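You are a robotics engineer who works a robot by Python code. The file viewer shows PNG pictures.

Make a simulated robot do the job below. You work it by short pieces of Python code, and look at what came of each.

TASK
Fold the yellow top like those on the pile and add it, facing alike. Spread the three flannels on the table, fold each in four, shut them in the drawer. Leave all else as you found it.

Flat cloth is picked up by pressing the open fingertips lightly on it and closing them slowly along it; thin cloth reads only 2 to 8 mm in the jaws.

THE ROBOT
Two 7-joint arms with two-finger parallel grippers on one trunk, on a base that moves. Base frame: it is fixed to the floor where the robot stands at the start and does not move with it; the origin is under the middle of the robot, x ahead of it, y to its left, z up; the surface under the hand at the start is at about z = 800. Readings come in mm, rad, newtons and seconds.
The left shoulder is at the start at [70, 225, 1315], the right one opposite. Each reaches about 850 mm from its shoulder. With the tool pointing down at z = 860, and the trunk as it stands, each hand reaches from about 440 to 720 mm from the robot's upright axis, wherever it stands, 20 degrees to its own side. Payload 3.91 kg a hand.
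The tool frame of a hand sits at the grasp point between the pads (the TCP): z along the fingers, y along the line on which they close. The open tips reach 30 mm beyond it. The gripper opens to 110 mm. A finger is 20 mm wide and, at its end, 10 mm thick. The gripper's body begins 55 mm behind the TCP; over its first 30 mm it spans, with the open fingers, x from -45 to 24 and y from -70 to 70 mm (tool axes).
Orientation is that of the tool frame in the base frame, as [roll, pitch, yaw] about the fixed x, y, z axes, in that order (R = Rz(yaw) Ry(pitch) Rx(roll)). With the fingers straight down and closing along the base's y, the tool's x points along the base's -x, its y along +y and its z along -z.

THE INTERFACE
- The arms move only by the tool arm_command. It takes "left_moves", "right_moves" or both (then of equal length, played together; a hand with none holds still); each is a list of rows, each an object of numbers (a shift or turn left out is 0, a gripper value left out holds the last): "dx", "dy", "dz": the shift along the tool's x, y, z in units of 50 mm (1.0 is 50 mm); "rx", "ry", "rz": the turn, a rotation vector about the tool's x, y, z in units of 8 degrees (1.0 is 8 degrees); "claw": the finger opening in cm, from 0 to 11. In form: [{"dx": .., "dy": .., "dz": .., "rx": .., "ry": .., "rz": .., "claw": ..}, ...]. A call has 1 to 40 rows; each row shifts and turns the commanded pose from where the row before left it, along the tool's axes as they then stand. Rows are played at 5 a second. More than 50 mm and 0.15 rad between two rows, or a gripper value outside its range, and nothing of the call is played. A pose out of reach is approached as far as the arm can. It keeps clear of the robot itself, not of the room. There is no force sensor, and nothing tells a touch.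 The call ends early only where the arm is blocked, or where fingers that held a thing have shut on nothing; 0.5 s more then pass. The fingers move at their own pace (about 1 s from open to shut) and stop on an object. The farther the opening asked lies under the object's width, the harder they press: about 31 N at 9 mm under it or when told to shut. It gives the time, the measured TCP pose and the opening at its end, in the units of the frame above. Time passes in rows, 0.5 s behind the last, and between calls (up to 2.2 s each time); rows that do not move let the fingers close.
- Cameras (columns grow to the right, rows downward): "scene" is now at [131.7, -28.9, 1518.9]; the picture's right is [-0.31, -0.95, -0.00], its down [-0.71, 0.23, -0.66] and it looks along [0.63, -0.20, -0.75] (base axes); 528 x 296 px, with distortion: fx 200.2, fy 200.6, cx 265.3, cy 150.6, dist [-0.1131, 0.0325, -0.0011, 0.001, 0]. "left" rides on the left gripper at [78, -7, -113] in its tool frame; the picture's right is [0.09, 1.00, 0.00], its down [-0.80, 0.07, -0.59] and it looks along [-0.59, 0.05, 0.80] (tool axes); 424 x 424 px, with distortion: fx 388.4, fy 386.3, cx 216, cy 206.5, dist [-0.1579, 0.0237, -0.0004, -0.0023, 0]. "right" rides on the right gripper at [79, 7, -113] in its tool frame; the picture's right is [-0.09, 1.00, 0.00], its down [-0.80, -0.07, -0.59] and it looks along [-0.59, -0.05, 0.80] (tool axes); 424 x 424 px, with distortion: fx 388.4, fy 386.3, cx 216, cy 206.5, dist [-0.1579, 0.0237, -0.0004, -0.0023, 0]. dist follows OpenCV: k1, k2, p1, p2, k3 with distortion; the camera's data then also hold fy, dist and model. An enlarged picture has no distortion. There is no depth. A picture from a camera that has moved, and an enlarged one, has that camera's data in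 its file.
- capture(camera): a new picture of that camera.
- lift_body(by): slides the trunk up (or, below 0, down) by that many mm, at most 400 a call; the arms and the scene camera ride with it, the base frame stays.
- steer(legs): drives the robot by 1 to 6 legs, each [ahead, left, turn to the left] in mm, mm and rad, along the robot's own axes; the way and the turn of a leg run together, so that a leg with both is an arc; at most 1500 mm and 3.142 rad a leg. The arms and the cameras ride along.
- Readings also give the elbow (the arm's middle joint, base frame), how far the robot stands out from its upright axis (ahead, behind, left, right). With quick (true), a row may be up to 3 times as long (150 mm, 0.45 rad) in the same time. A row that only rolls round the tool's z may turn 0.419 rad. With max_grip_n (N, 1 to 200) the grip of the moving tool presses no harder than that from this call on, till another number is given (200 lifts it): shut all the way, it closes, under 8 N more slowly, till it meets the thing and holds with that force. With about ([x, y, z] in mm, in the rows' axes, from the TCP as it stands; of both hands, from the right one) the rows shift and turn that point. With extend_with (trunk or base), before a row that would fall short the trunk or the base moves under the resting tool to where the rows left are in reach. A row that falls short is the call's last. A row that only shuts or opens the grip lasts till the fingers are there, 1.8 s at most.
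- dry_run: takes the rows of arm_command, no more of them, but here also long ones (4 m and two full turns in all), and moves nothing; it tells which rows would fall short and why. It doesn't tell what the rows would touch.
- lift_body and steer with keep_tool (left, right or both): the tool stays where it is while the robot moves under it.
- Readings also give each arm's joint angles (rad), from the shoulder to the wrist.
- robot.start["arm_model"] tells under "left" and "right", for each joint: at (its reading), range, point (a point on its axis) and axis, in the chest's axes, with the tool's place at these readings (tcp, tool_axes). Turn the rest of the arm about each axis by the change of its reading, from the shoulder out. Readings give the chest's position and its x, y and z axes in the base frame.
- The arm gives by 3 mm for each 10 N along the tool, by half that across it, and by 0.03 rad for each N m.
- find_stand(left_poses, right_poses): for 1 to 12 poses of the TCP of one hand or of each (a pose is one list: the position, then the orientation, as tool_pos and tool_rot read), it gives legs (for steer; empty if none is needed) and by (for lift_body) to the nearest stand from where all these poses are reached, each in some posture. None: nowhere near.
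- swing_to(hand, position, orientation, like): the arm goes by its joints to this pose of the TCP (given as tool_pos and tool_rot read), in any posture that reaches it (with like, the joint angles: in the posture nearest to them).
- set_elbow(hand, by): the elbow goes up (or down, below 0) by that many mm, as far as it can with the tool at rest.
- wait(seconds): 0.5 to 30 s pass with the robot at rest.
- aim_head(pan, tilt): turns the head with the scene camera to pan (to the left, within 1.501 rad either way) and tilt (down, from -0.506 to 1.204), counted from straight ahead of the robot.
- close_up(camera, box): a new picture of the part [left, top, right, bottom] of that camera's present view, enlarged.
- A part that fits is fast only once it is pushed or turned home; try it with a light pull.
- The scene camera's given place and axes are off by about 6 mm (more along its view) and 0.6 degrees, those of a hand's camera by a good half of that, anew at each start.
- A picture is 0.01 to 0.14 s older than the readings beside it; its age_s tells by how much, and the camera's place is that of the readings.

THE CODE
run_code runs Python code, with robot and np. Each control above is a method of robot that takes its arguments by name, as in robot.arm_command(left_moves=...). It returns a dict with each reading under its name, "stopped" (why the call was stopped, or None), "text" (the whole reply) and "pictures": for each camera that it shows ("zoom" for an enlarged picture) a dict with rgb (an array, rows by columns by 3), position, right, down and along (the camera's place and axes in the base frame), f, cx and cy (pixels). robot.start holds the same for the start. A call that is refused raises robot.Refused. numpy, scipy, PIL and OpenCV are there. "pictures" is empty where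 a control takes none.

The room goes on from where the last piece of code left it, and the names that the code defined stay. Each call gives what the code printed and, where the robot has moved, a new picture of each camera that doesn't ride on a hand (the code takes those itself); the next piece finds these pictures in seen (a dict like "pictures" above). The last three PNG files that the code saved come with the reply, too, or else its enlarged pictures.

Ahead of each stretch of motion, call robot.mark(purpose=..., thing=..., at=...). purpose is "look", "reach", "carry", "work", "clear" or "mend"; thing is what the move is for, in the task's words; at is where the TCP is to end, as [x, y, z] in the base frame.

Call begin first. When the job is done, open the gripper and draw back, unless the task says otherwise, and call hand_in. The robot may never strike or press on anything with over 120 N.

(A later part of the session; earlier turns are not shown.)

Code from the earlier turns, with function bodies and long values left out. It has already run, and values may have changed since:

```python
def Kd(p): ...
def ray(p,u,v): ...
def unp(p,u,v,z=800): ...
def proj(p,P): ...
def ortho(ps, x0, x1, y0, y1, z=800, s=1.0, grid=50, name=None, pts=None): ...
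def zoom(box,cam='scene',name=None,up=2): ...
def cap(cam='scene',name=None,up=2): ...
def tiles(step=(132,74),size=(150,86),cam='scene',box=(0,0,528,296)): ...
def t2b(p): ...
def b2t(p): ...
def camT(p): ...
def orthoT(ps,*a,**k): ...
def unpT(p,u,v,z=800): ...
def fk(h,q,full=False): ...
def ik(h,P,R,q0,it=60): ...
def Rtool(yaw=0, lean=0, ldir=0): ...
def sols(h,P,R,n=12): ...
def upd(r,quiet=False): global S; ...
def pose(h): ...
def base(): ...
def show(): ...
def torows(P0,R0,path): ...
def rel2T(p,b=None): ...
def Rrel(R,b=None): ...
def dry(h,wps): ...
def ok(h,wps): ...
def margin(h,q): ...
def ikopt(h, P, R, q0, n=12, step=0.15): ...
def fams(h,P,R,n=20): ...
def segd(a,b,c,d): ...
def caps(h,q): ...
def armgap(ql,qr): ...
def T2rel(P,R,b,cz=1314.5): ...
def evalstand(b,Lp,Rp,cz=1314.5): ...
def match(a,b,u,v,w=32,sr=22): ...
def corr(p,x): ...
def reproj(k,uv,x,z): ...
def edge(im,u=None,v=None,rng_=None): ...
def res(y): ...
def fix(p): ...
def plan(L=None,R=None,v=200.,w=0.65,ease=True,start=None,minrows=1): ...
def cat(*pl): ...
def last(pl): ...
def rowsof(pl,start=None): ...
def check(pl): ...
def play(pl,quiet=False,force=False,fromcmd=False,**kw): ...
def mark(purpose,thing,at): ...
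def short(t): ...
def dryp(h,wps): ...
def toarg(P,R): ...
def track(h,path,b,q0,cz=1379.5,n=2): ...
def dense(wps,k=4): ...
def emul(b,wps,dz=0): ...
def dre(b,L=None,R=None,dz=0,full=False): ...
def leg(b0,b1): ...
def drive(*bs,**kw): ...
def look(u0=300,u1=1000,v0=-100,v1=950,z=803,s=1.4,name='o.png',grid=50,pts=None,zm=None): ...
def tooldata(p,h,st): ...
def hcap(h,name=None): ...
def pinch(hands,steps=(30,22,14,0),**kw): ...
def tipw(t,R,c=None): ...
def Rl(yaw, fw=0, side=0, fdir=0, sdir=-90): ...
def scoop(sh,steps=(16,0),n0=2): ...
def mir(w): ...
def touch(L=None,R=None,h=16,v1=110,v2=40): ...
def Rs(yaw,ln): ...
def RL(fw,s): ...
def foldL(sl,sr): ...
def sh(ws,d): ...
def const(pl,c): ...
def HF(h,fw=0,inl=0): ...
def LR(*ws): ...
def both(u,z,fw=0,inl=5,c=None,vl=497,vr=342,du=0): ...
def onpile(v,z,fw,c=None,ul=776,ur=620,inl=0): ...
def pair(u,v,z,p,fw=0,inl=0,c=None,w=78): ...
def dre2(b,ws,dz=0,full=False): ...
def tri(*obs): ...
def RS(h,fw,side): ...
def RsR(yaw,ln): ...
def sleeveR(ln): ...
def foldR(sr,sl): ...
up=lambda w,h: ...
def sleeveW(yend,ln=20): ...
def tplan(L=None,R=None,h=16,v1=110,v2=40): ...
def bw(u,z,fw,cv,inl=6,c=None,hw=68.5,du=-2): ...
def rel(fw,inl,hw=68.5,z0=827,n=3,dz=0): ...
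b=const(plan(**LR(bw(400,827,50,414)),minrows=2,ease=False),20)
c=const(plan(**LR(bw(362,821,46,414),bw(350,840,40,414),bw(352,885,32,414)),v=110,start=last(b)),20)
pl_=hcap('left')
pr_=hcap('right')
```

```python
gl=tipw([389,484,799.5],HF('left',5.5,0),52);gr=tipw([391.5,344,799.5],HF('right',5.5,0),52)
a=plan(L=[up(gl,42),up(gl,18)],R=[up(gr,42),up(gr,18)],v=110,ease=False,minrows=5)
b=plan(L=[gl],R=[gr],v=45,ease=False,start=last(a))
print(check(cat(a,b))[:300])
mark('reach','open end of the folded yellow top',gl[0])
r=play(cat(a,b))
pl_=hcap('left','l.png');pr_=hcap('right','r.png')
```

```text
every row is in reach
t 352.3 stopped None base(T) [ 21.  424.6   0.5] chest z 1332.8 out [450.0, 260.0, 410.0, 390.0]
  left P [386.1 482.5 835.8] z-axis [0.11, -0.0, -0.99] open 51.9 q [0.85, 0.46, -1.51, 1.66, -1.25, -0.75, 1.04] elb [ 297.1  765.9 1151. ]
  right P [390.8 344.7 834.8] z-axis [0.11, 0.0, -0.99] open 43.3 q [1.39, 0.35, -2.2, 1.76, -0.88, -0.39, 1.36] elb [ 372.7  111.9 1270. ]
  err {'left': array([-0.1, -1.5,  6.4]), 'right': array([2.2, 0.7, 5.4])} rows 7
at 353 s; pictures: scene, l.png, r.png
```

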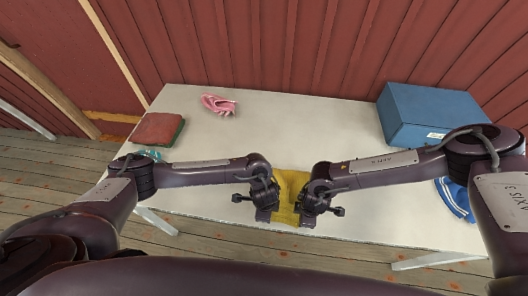

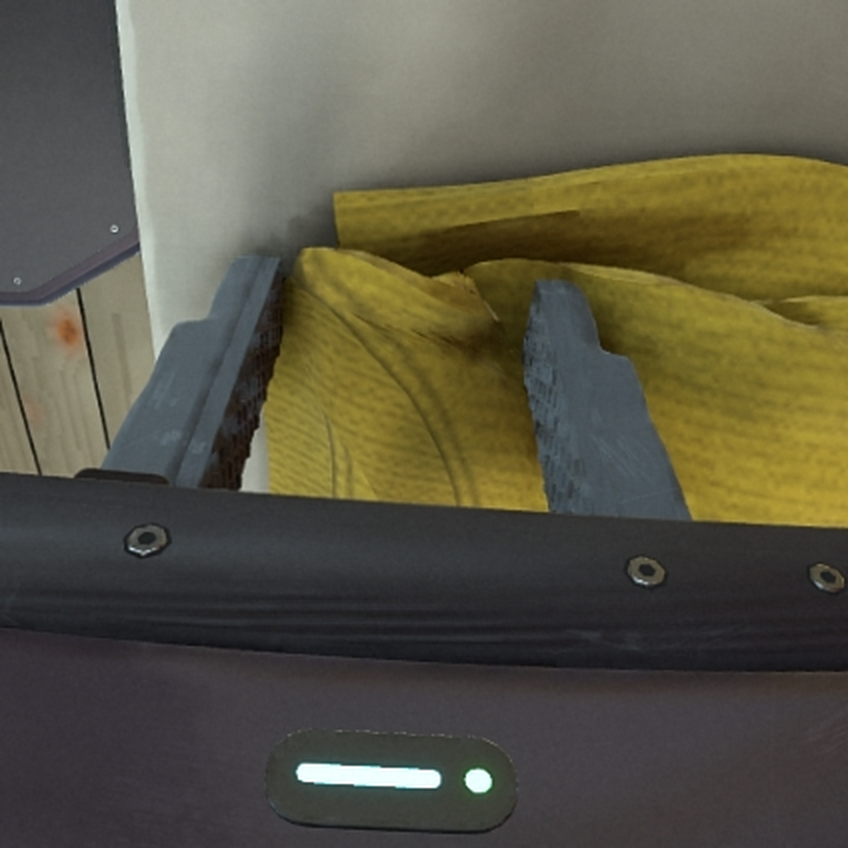

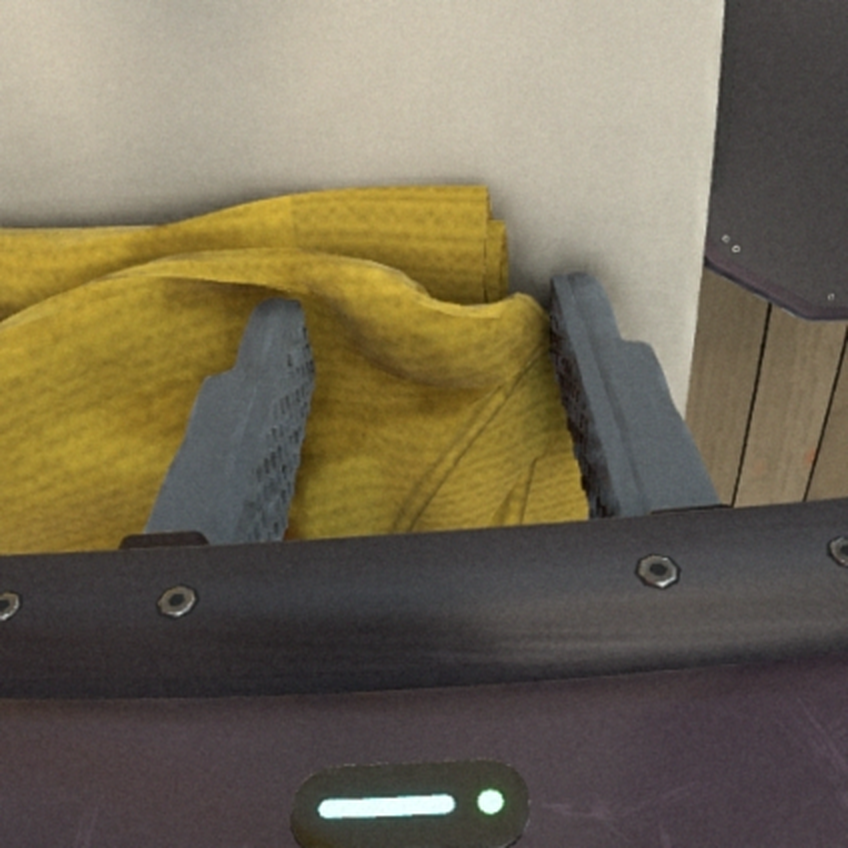

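```python
Ls=[];Rs=[]
for k,(c,fw) in enumerate(zip((43,33,24,15,0),(8,9,10,10,10))):
    Ls.append(tipw([389+4*(k+1),484,800],HF('left',fw,0),c));Rs.append(tipw([391.5+4*(k+1),344,800],HF('right',fw,0),c))
pl={'left':Ls+[Ls[-1]]*2,'right':Rs+[Rs[-1]]*2}
r=play(pl,fromcmd=True)
pl_=hcap('left','l.png');pr_=hcap('right','r.png')
```

```text
t 354.9 stopped None base(T) [ 21.  424.6   0.5] chest z 1332.8 out [450.0, 260.0, 410.0, 390.0]
  left P [401.9 481.  836.7] z-axis [0.18, -0.01, -0.98] open 8.2 q [0.86, 0.47, -1.52, 1.66, -1.18, -0.8, 0.99] elb [ 297.4  769.1 1153. ]
  right P [404.7 345.9 835.7] z-axis [0.18, 0.01, -0.98] open 9.0 q [1.39, 0.36, -2.21, 1.75, -0.85, -0.45, 1.34] elb [ 372.9  110.9 1270. ]
  err {'left': array([-1.9, -3. ,  7.2]), 'right': array([-1.6,  1.9,  6.2])} rows 7
at 355 s; pictures: scene, l.png, r.png
```

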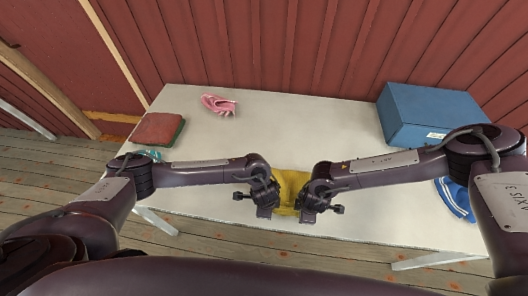

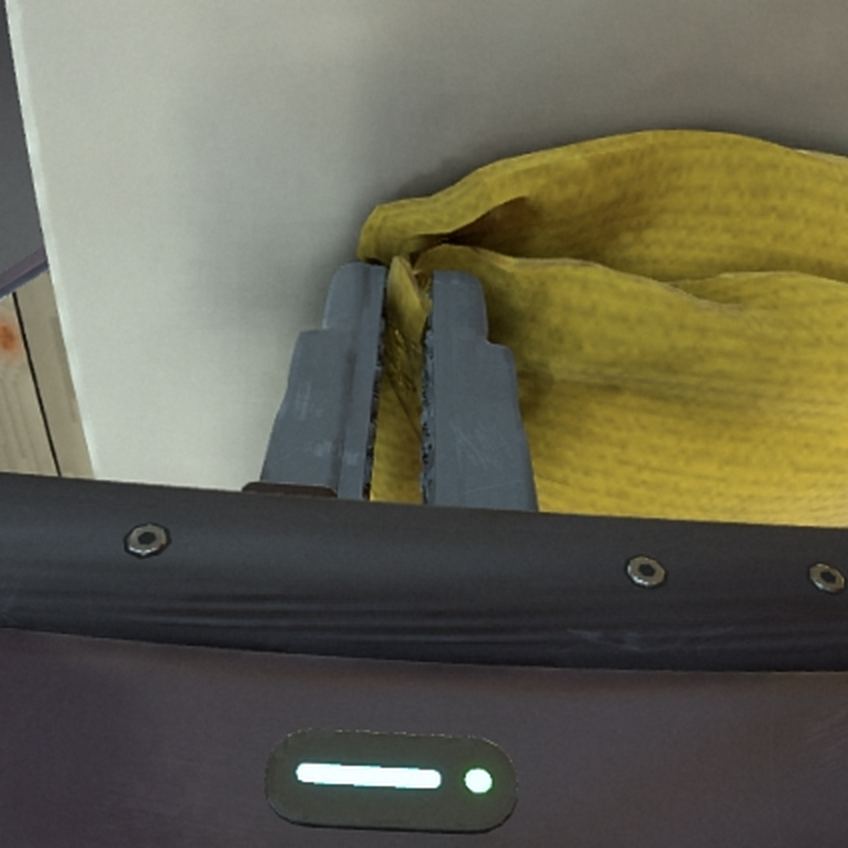

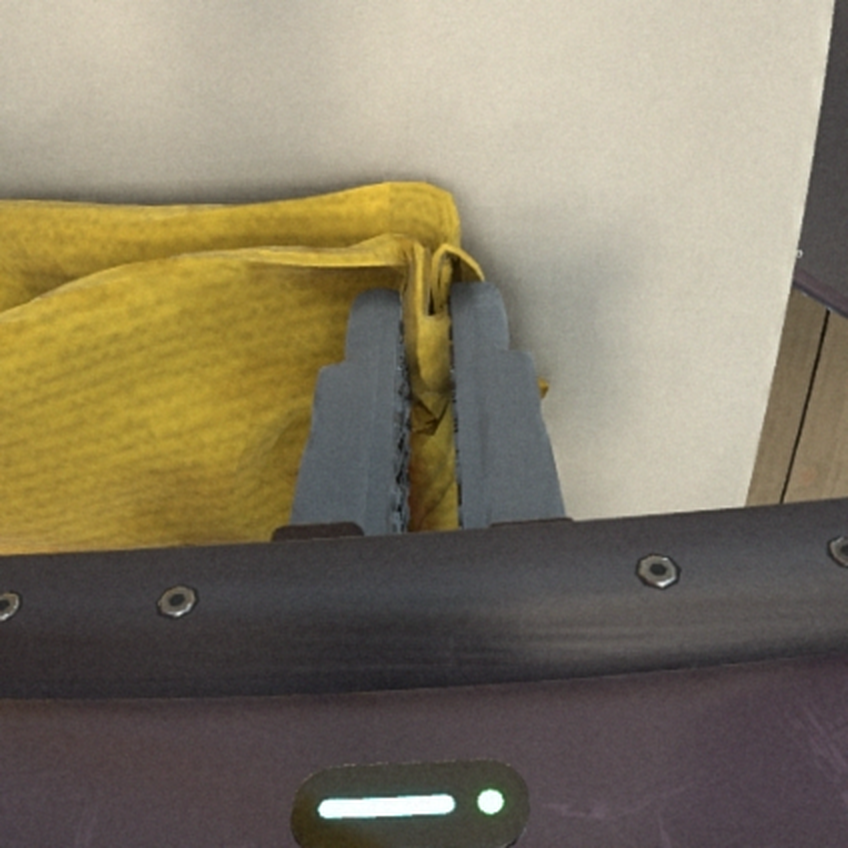

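```python
mark('carry','folded yellow top',[697,1135,885])
W=[(tipw([418,482,855],HF('left',12,0)),tipw([420,345,855],HF('right',12,0)))]
r=play(plan(**LR(*W),v=90))
pl_=hcap('left','l.png');pr_=hcap('right','r.png')
z=zoom([250,165,330,230],name='z.png',up=2)
```

```text
t 356.5 stopped None base(T) [ 21.  424.5   0.5] chest z 1333.0 out [460.0, 260.0, 400.0, 400.0]
  left P [413.6 483.3 877.3] z-axis [0.2, 0.01, -0.98] open 7.4 q [0.97, 0.46, -1.53, 1.74, -1.33, -0.76, 1.17] elb [ 316.3  767.1 1176. ]
  right P [415.5 342.6 878.1] z-axis [0.2, -0.0, -0.98] open 8.2 q [1.49, 0.39, -2.17, 1.86, -0.94, -0.44, 1.42] elb [ 374.6  103.1 1299. ]
  err {'left': array([ 1.9,  1.3, -7. ]), 'right': array([ 1.7, -2.4, -6.2])} rows 5
at 357 s; pictures: scene, l.png, r.png, z.png
```

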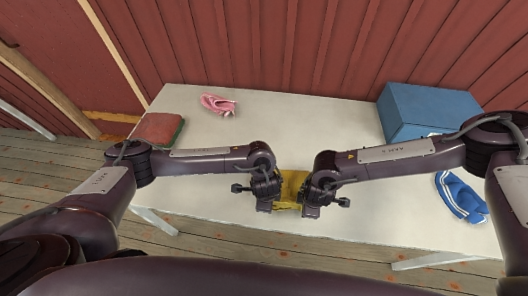

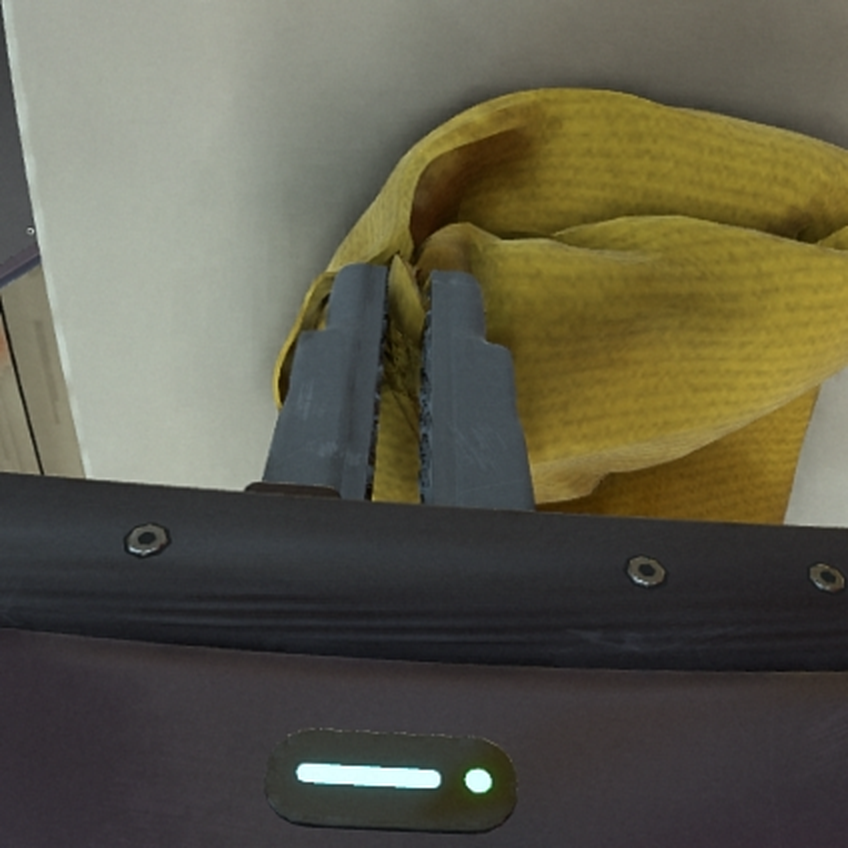

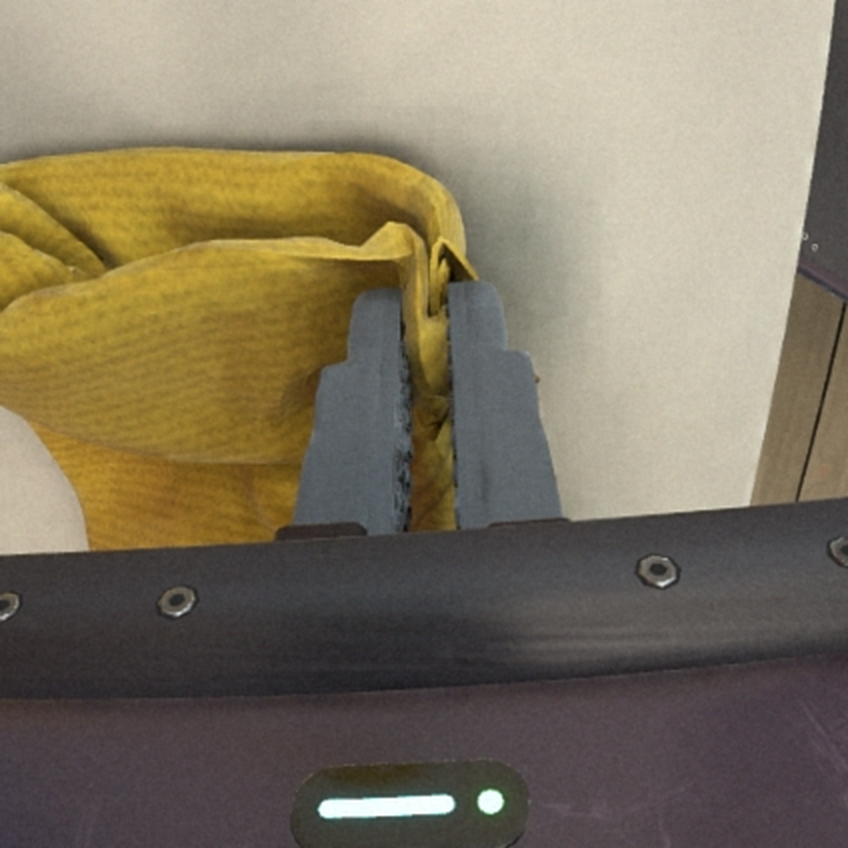

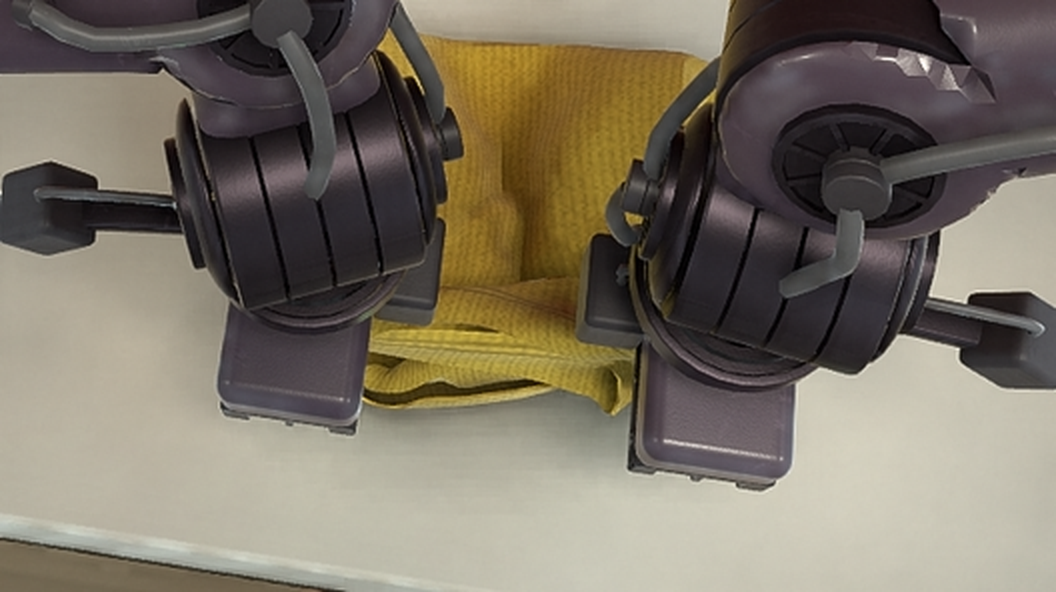

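```python
W=[(tipw([455,483,925],HF('left',16,0)),tipw([455,345,925],HF('right',16,0)))]
r=play(plan(**LR(*W),v=110))
pl_=hcap('left','l.png');pr_=hcap('right','r.png')
z=zoom([245,160,335,235],name='z.png',up=2)
```

```text
t 358.3 stopped None base(T) [ 21.  424.5   0.5] chest z 1332.3 out [460.0, 260.0, 400.0, 400.0]
  left P [446.1 483.8 953.7] z-axis [0.28, -0.0, -0.96] open 7.4 q [1.37, 0.46, -1.76, 1.89, -1.31, -0.54, 1.4] elb [ 358.5  766.1 1273. ]
  right P [445.8 345.9 953.9] z-axis [0.28, -0.01, -0.96] open 8.2 q [1.65, 0.42, -2.09, 1.96, -1.08, -0.4, 1.5] elb [ 373.6   93.6 1345. ]
  err {'left': array([-0.6,  0.8, -0.1]), 'right': array([-0.9,  0.9,  0.1])} rows 6
at 360 s; pictures: scene, l.png, r.png, z.png
```

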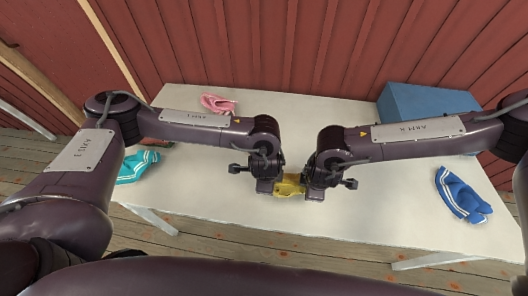

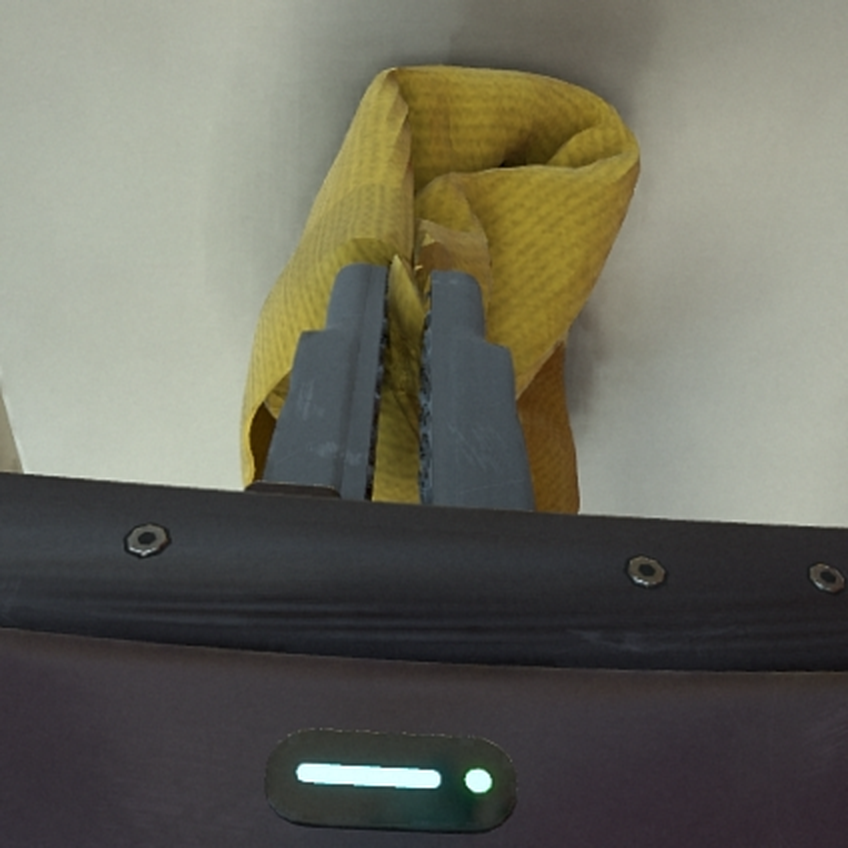

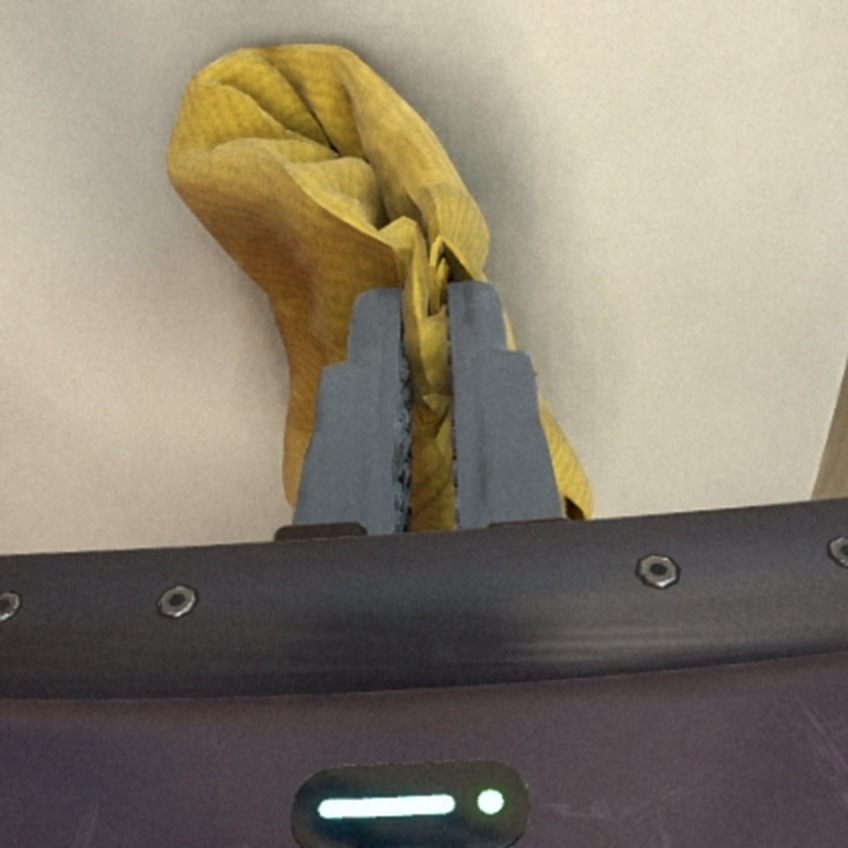

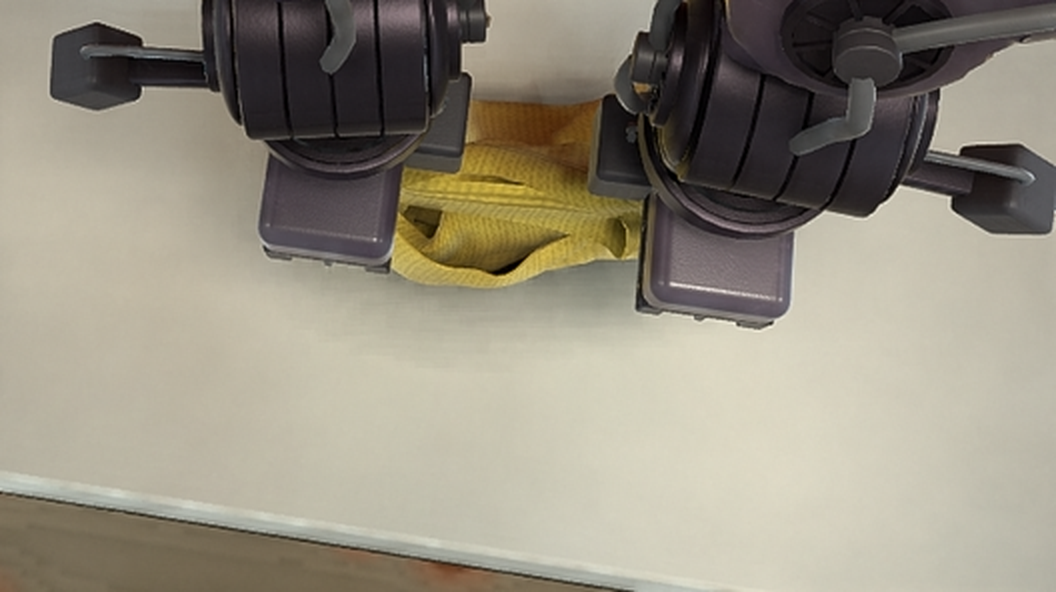

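```python
W=[(tipw([490,483,1010],HF('left',20,0)),tipw([490,345,1010],HF('right',20,0)))]
r=play(plan(**LR(*W),v=140),quiet=True)
upd(robot.lift_body(by=106))
pl_=hcap('left','l.png');pr_=hcap('right','r.png')
B2=[485,1545,-65]
seq=[(1000,1090,20),(955,1045,20),(1010,1005,25),(1075,950,35),(1118,895,45),(1131,868,55)]
print(dre2(B2,[pair(697,v,z,-90,fw,w=69) for v,z,fw in seq]))
```

```text
t 363.2 stopped None base(T) [ 21.  424.5   0.5] chest z 1438.5 out [500.0, 260.0, 400.0, 420.0]
  left P [ 480.7  482.6 1143.4] z-axis [0.34, 0.0, -0.94] open 7.4 q [1.73, 0.42, -1.88, 1.96, -1.27, -0.31, 1.52] elb [ 367.1  754.7 1478. ]
  right P [ 480.9  344.2 1143.3] z-axis [0.34, -0.0, -0.94] open 8.2 q [1.82, 0.48, -1.98, 2.01, -1.19, -0.28, 1.51] elb [ 361.5   78.7 1498. ]
ok (of 12)
at 366 s; pictures: scene, l.png, r.png
```

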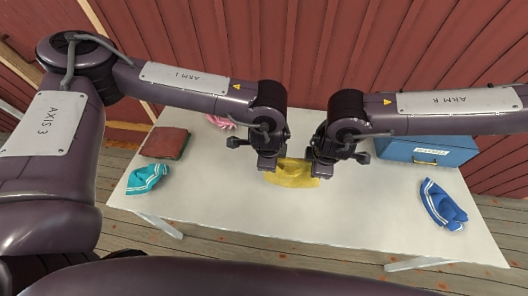

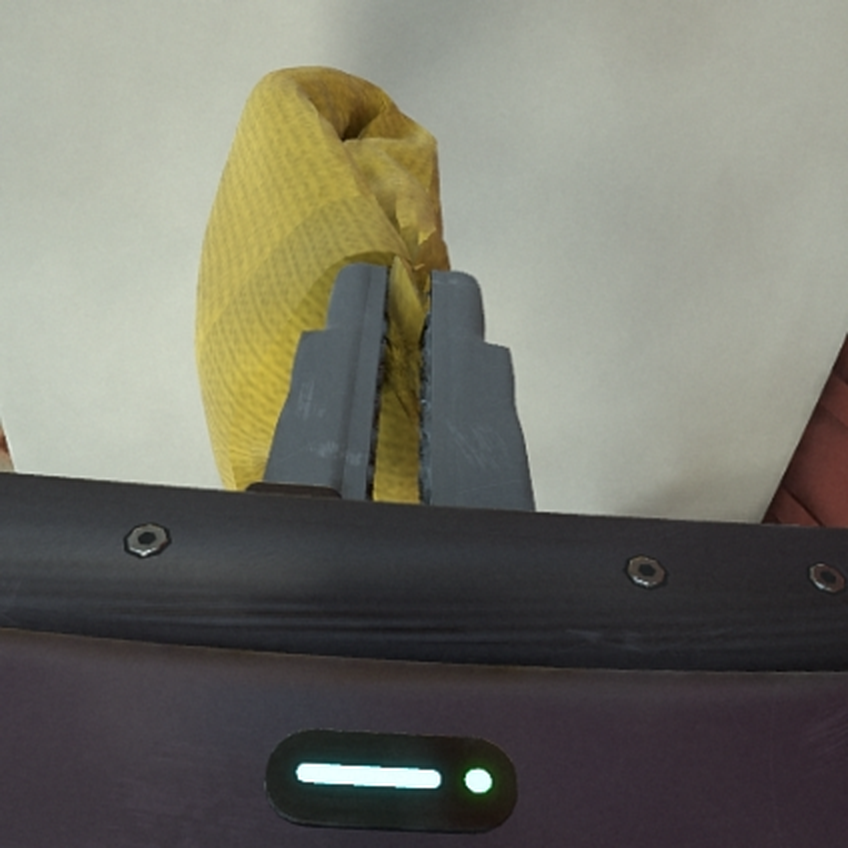

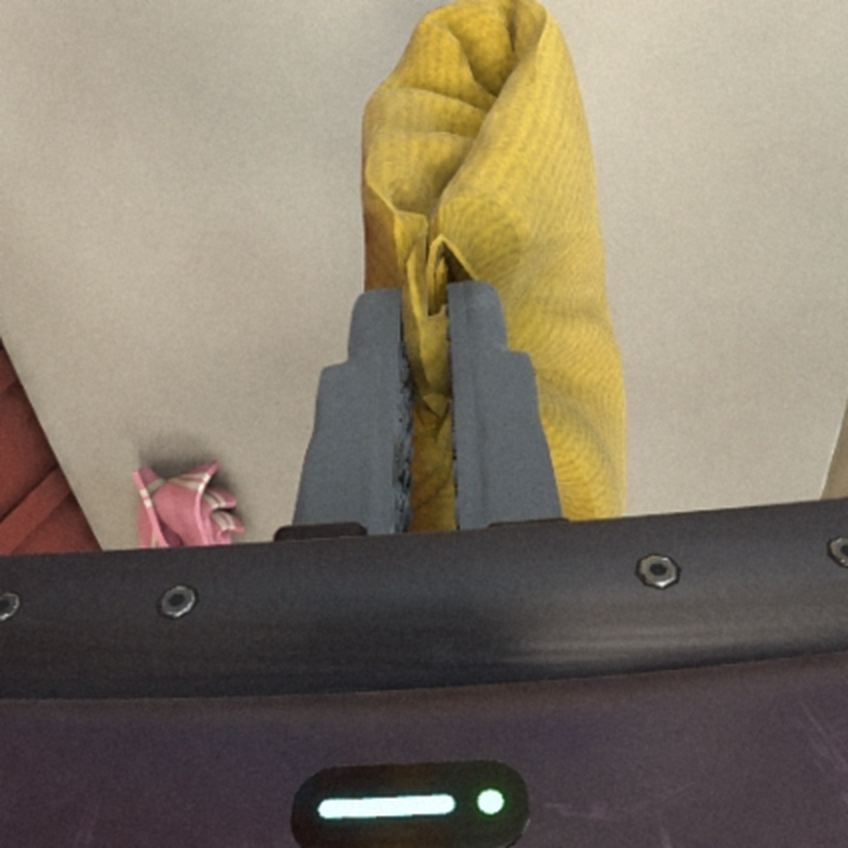

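```python
r=drive([-30,1130,-5],[160,1520,-45],[485,1545,-65])
pl_=hcap('left','l.png');pr_=hcap('right','r.png')
_=look(500,900,850,1250,840,2.2,zm=100)
```

```text
t 374.3 stopped None base(T) [ 466.5 1583.8  -64.4] chest z 1438.5 out [490.0, 260.0, 390.0, 420.0]
  left P [ 710.6 1193.5 1145.3] z-axis [0.15, -0.31, -0.94] open 7.0 q [1.73, 0.42, -1.88, 1.96, -1.27, -0.31, 1.51] elb [ 913.7 1410.8 1478. ]
  right P [ 586.2 1134.5 1144.9] z-axis [0.15, -0.31, -0.94] open 7.4 q [1.82, 0.48, -1.98, 2.02, -1.19, -0.28, 1.52] elb [ 299.  1128.8 1498. ]
  took 11.1 [[-78.95, 703.21, -0.1], [7.53, 442.69, -0.7], [166.78, 281.99, -0.35]]
at 376 s; pictures: scene, l.png, r.png, o.png
```

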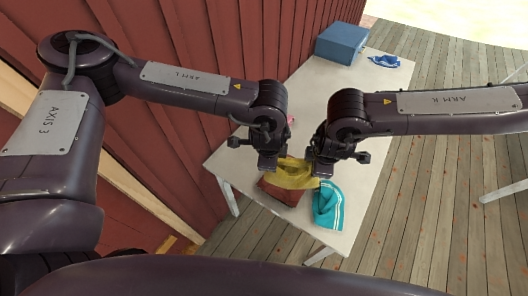

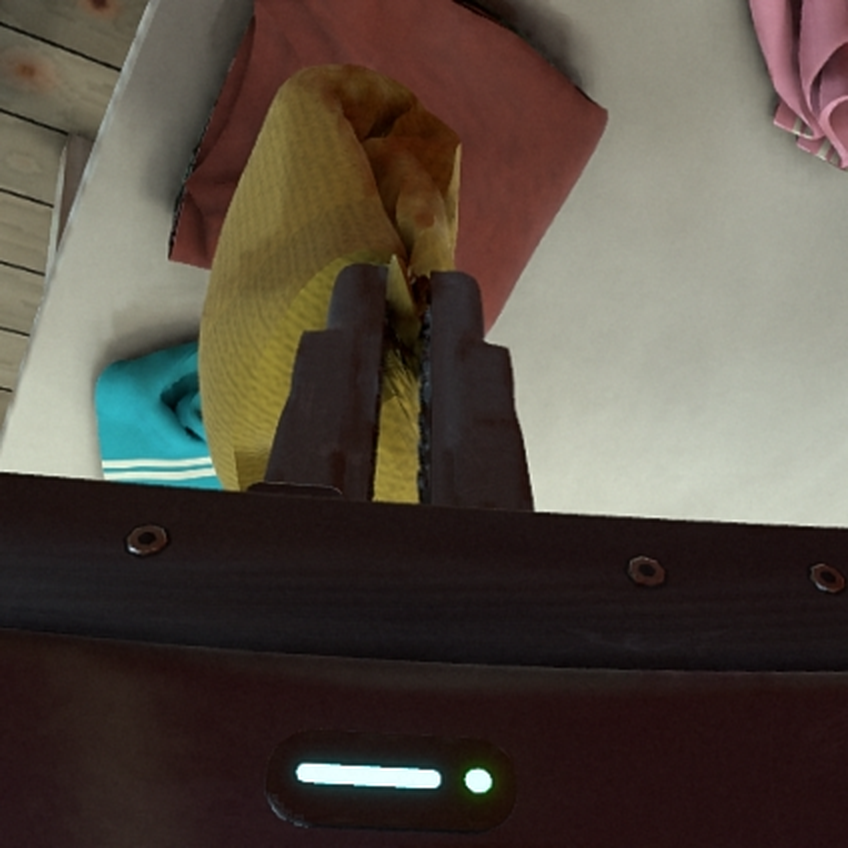

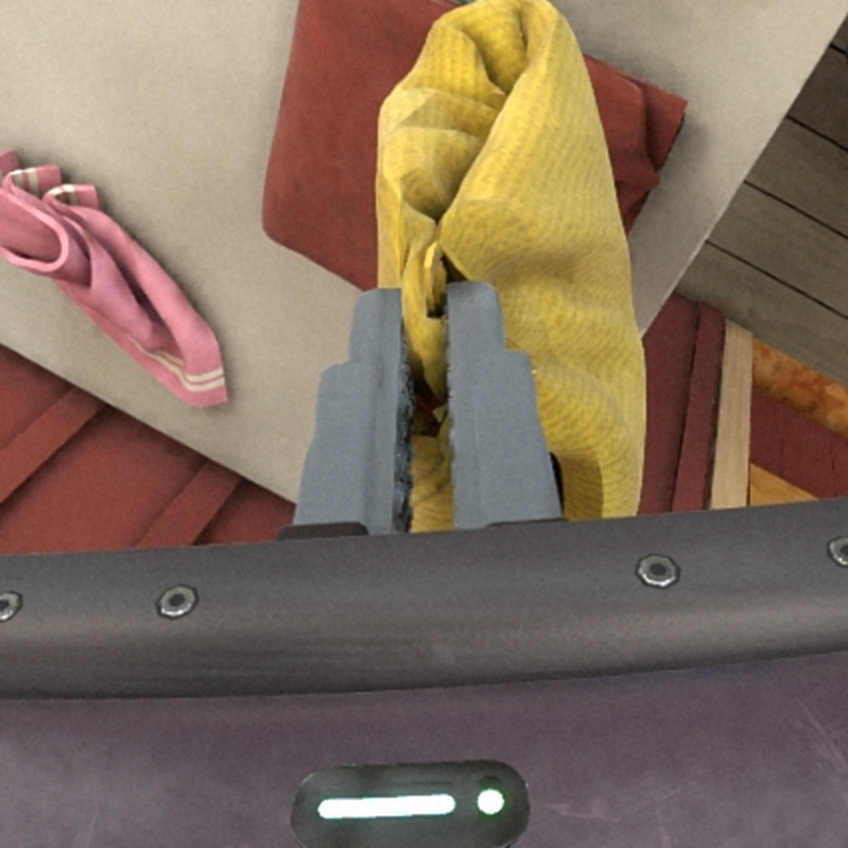

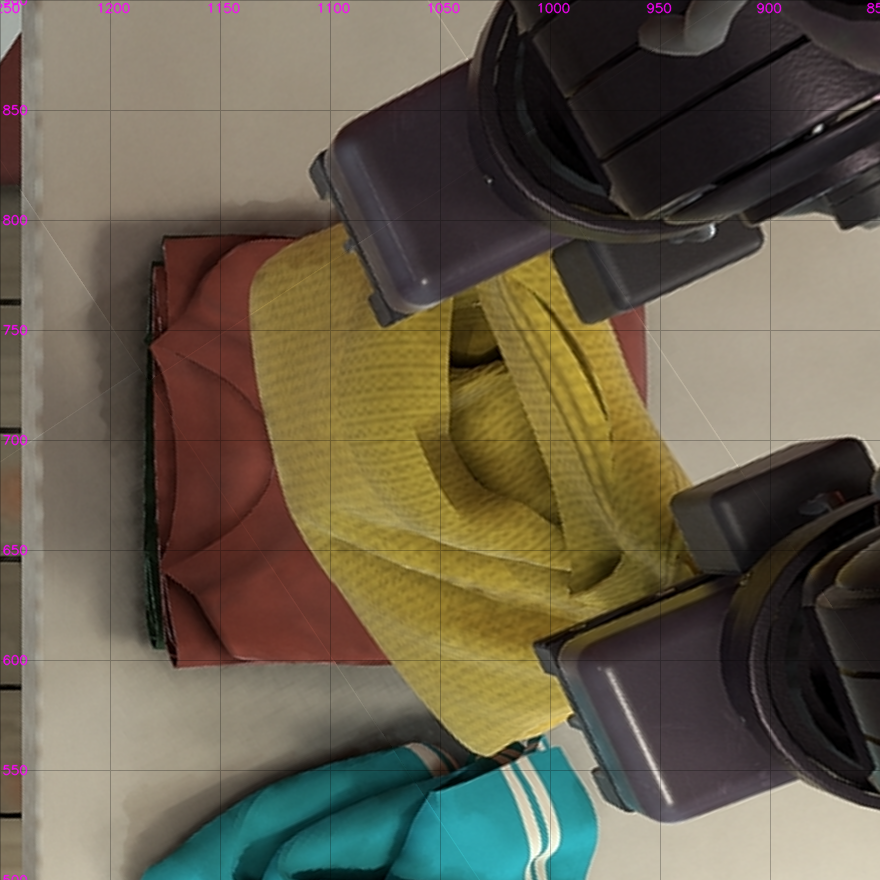

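```python
def P_(v,z,fw,c=None,w=69): return pair(696,v,z,-90,fw,c=c,w=w)
seq=[(1010,1095,22),(960,1045,22),(1010,1003,27),(1075,950,35),(1118,897,45),(1131,870,55)]
pl=plan(**LR(*[P_(*s) for s in seq]),v=150)
print(len(pl['left']),check(pl)[:400])
for b_ in([480,1550,-65],[500,1560,-68]):
    print(b_,dre2(b_,[P_(*s) for s in seq]+[P_(1180,862,55),P_(1195,900,45)]))
```

```text
19 every row is in reach
[480, 1550, -65] ok (of 15)
[500, 1560, -68] ok (of 15)
at 376 s; pictures: scene
```

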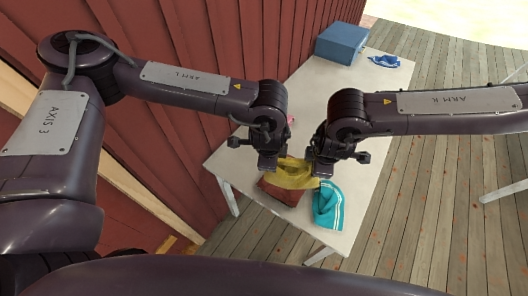

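```python
print(check(plan(**LR(*[P_(*s) for s in seq+[(1180,862,55),(1195,900,45)]]),v=150))[:300])
mark('carry','folded yellow top',P_(1131,870,55)[0][0])
r=play(plan(**LR(P_(1060,1108,21),P_(968,1062,22)),v=170))
pl_=hcap('left','l.png');pr_=hcap('right','r.png')
_=look(500,900,850,1250,850,2.2,zm=100)
```

```text
every row is in reach
t 379.3 stopped None base(T) [ 466.9 1583.8  -64.4] chest z 1439.4 out [720.0, 260.0, 310.0, 360.0]
  left P [ 767.9  977.2 1087.9] z-axis [0.0, -0.37, -0.93] open 7.0 q [1.55, 0.06, -1.99, 0.88, -0.87, 0.08, 0.48] elb [ 829.4 1347.2 1426. ]
  right P [ 630.1  977.5 1088.4] z-axis [-0.0, -0.37, -0.93] open 7.4 q [1.64, 0.24, -2.05, 1.26, -1.12, -0.18, 1.49] elb [ 370.7 1133.4 1452. ]
  err {'left': array([ 2.9, -2. , -1.9]), 'right': array([ 3.1, -1.7, -1.4])} rows 9
at 380 s; pictures: scene, l.png, r.png, o.png
```

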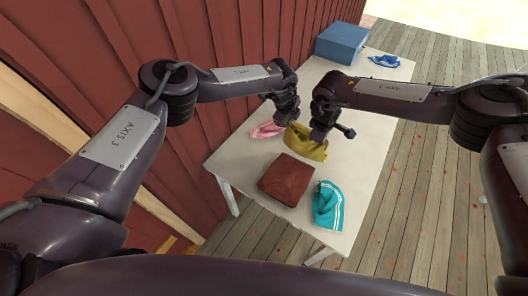

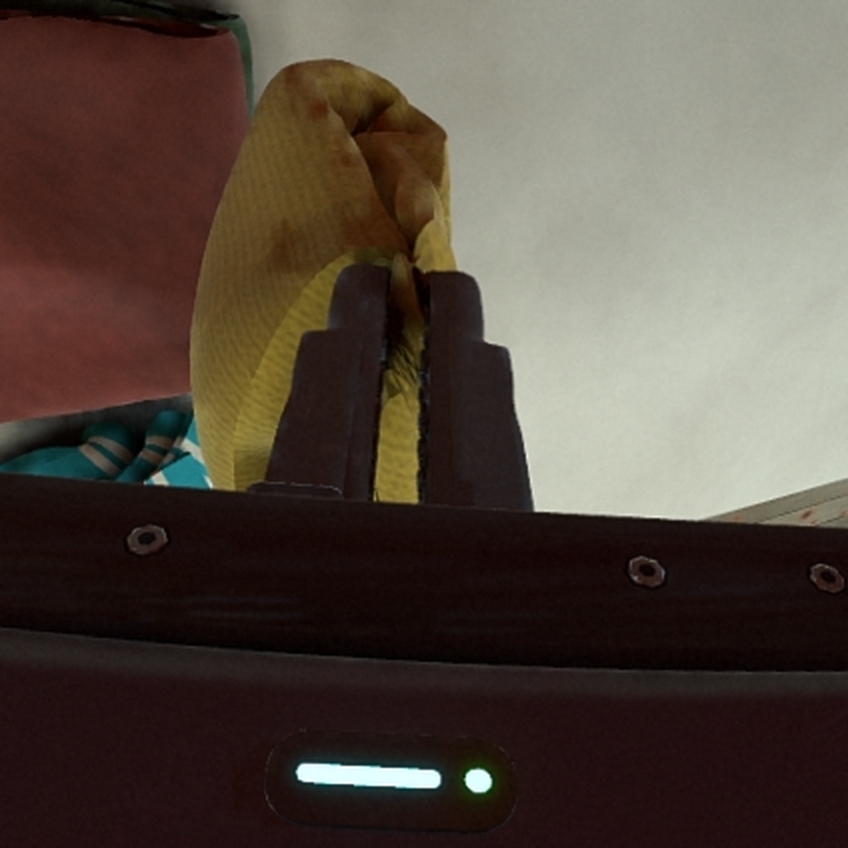

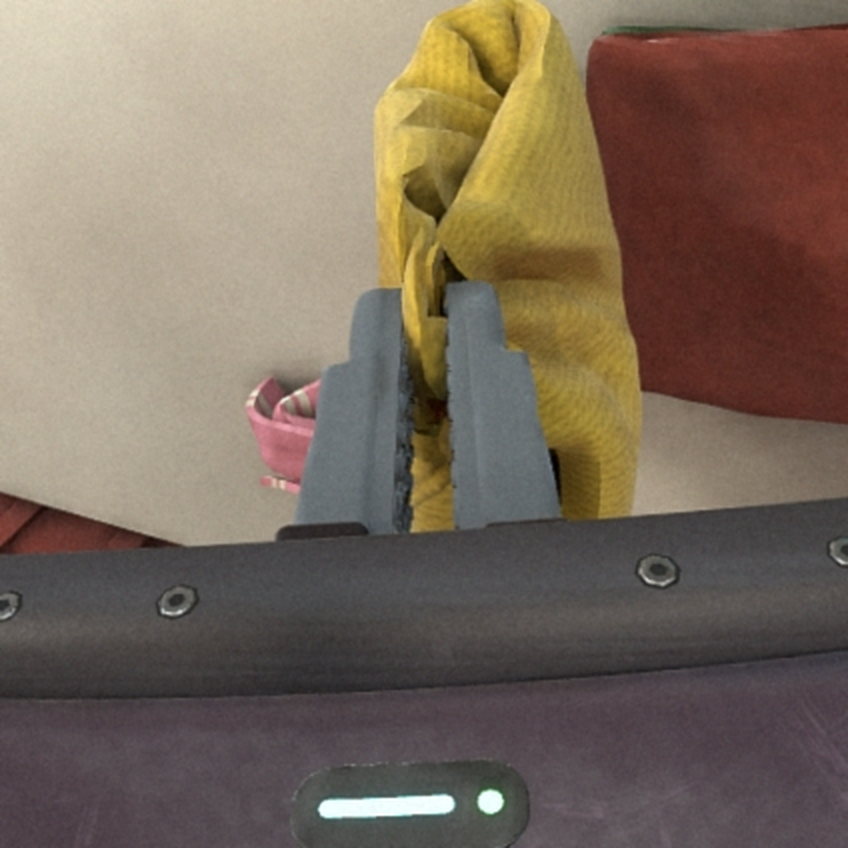

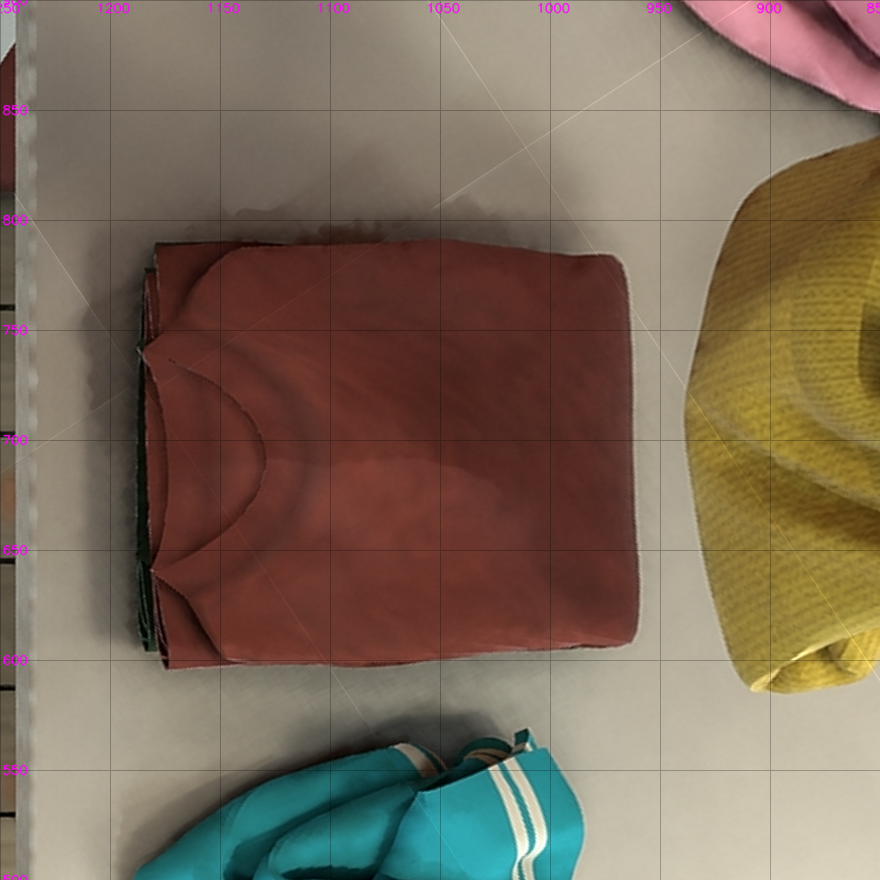

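```python
def P_(v,z,fw,c=None,w=70): return pair(695,v,z,-90,fw,c=c,w=w)
seq=[(968,1018,23),(1018,998,28),(1075,963,36),(1114,914,46),(1130,866,55)]
r=play(plan(**LR(*[P_(*s) for s in seq]),v=120))
pl_=hcap('left','l.png');pr_=hcap('right','r.png')
_=look(550,850,900,1230,865,3,zm=80)
```

```text
t 383.8 stopped None base(T) [ 466.9 1583.7  -64.4] chest z 1438.9 out [550.0, 260.0, 440.0, 290.0]
  left P [ 766.  1155.1  884. ] z-axis [-0.01, -0.83, -0.56] open 6.6 q [0.91, 0.51, -2.16, 1.3, 0.52, -0.46, -0.12] elb [ 907.6 1489.3 1264. ]
  right P [ 626.1 1154.9  884.4] z-axis [-0.01, -0.82, -0.57] open 7.4 q [0.94, -0.15, -2.21, 1.0, -1.12, -1.22, 1.92] elb [ 447.4 1240.4 1257. ]
  err {'left': array([1. , 0.5, 0.8]), 'right': array([1.1, 0.3, 1.2])} rows 14
at 384 s; pictures: scene, l.png, r.png, o.png
```

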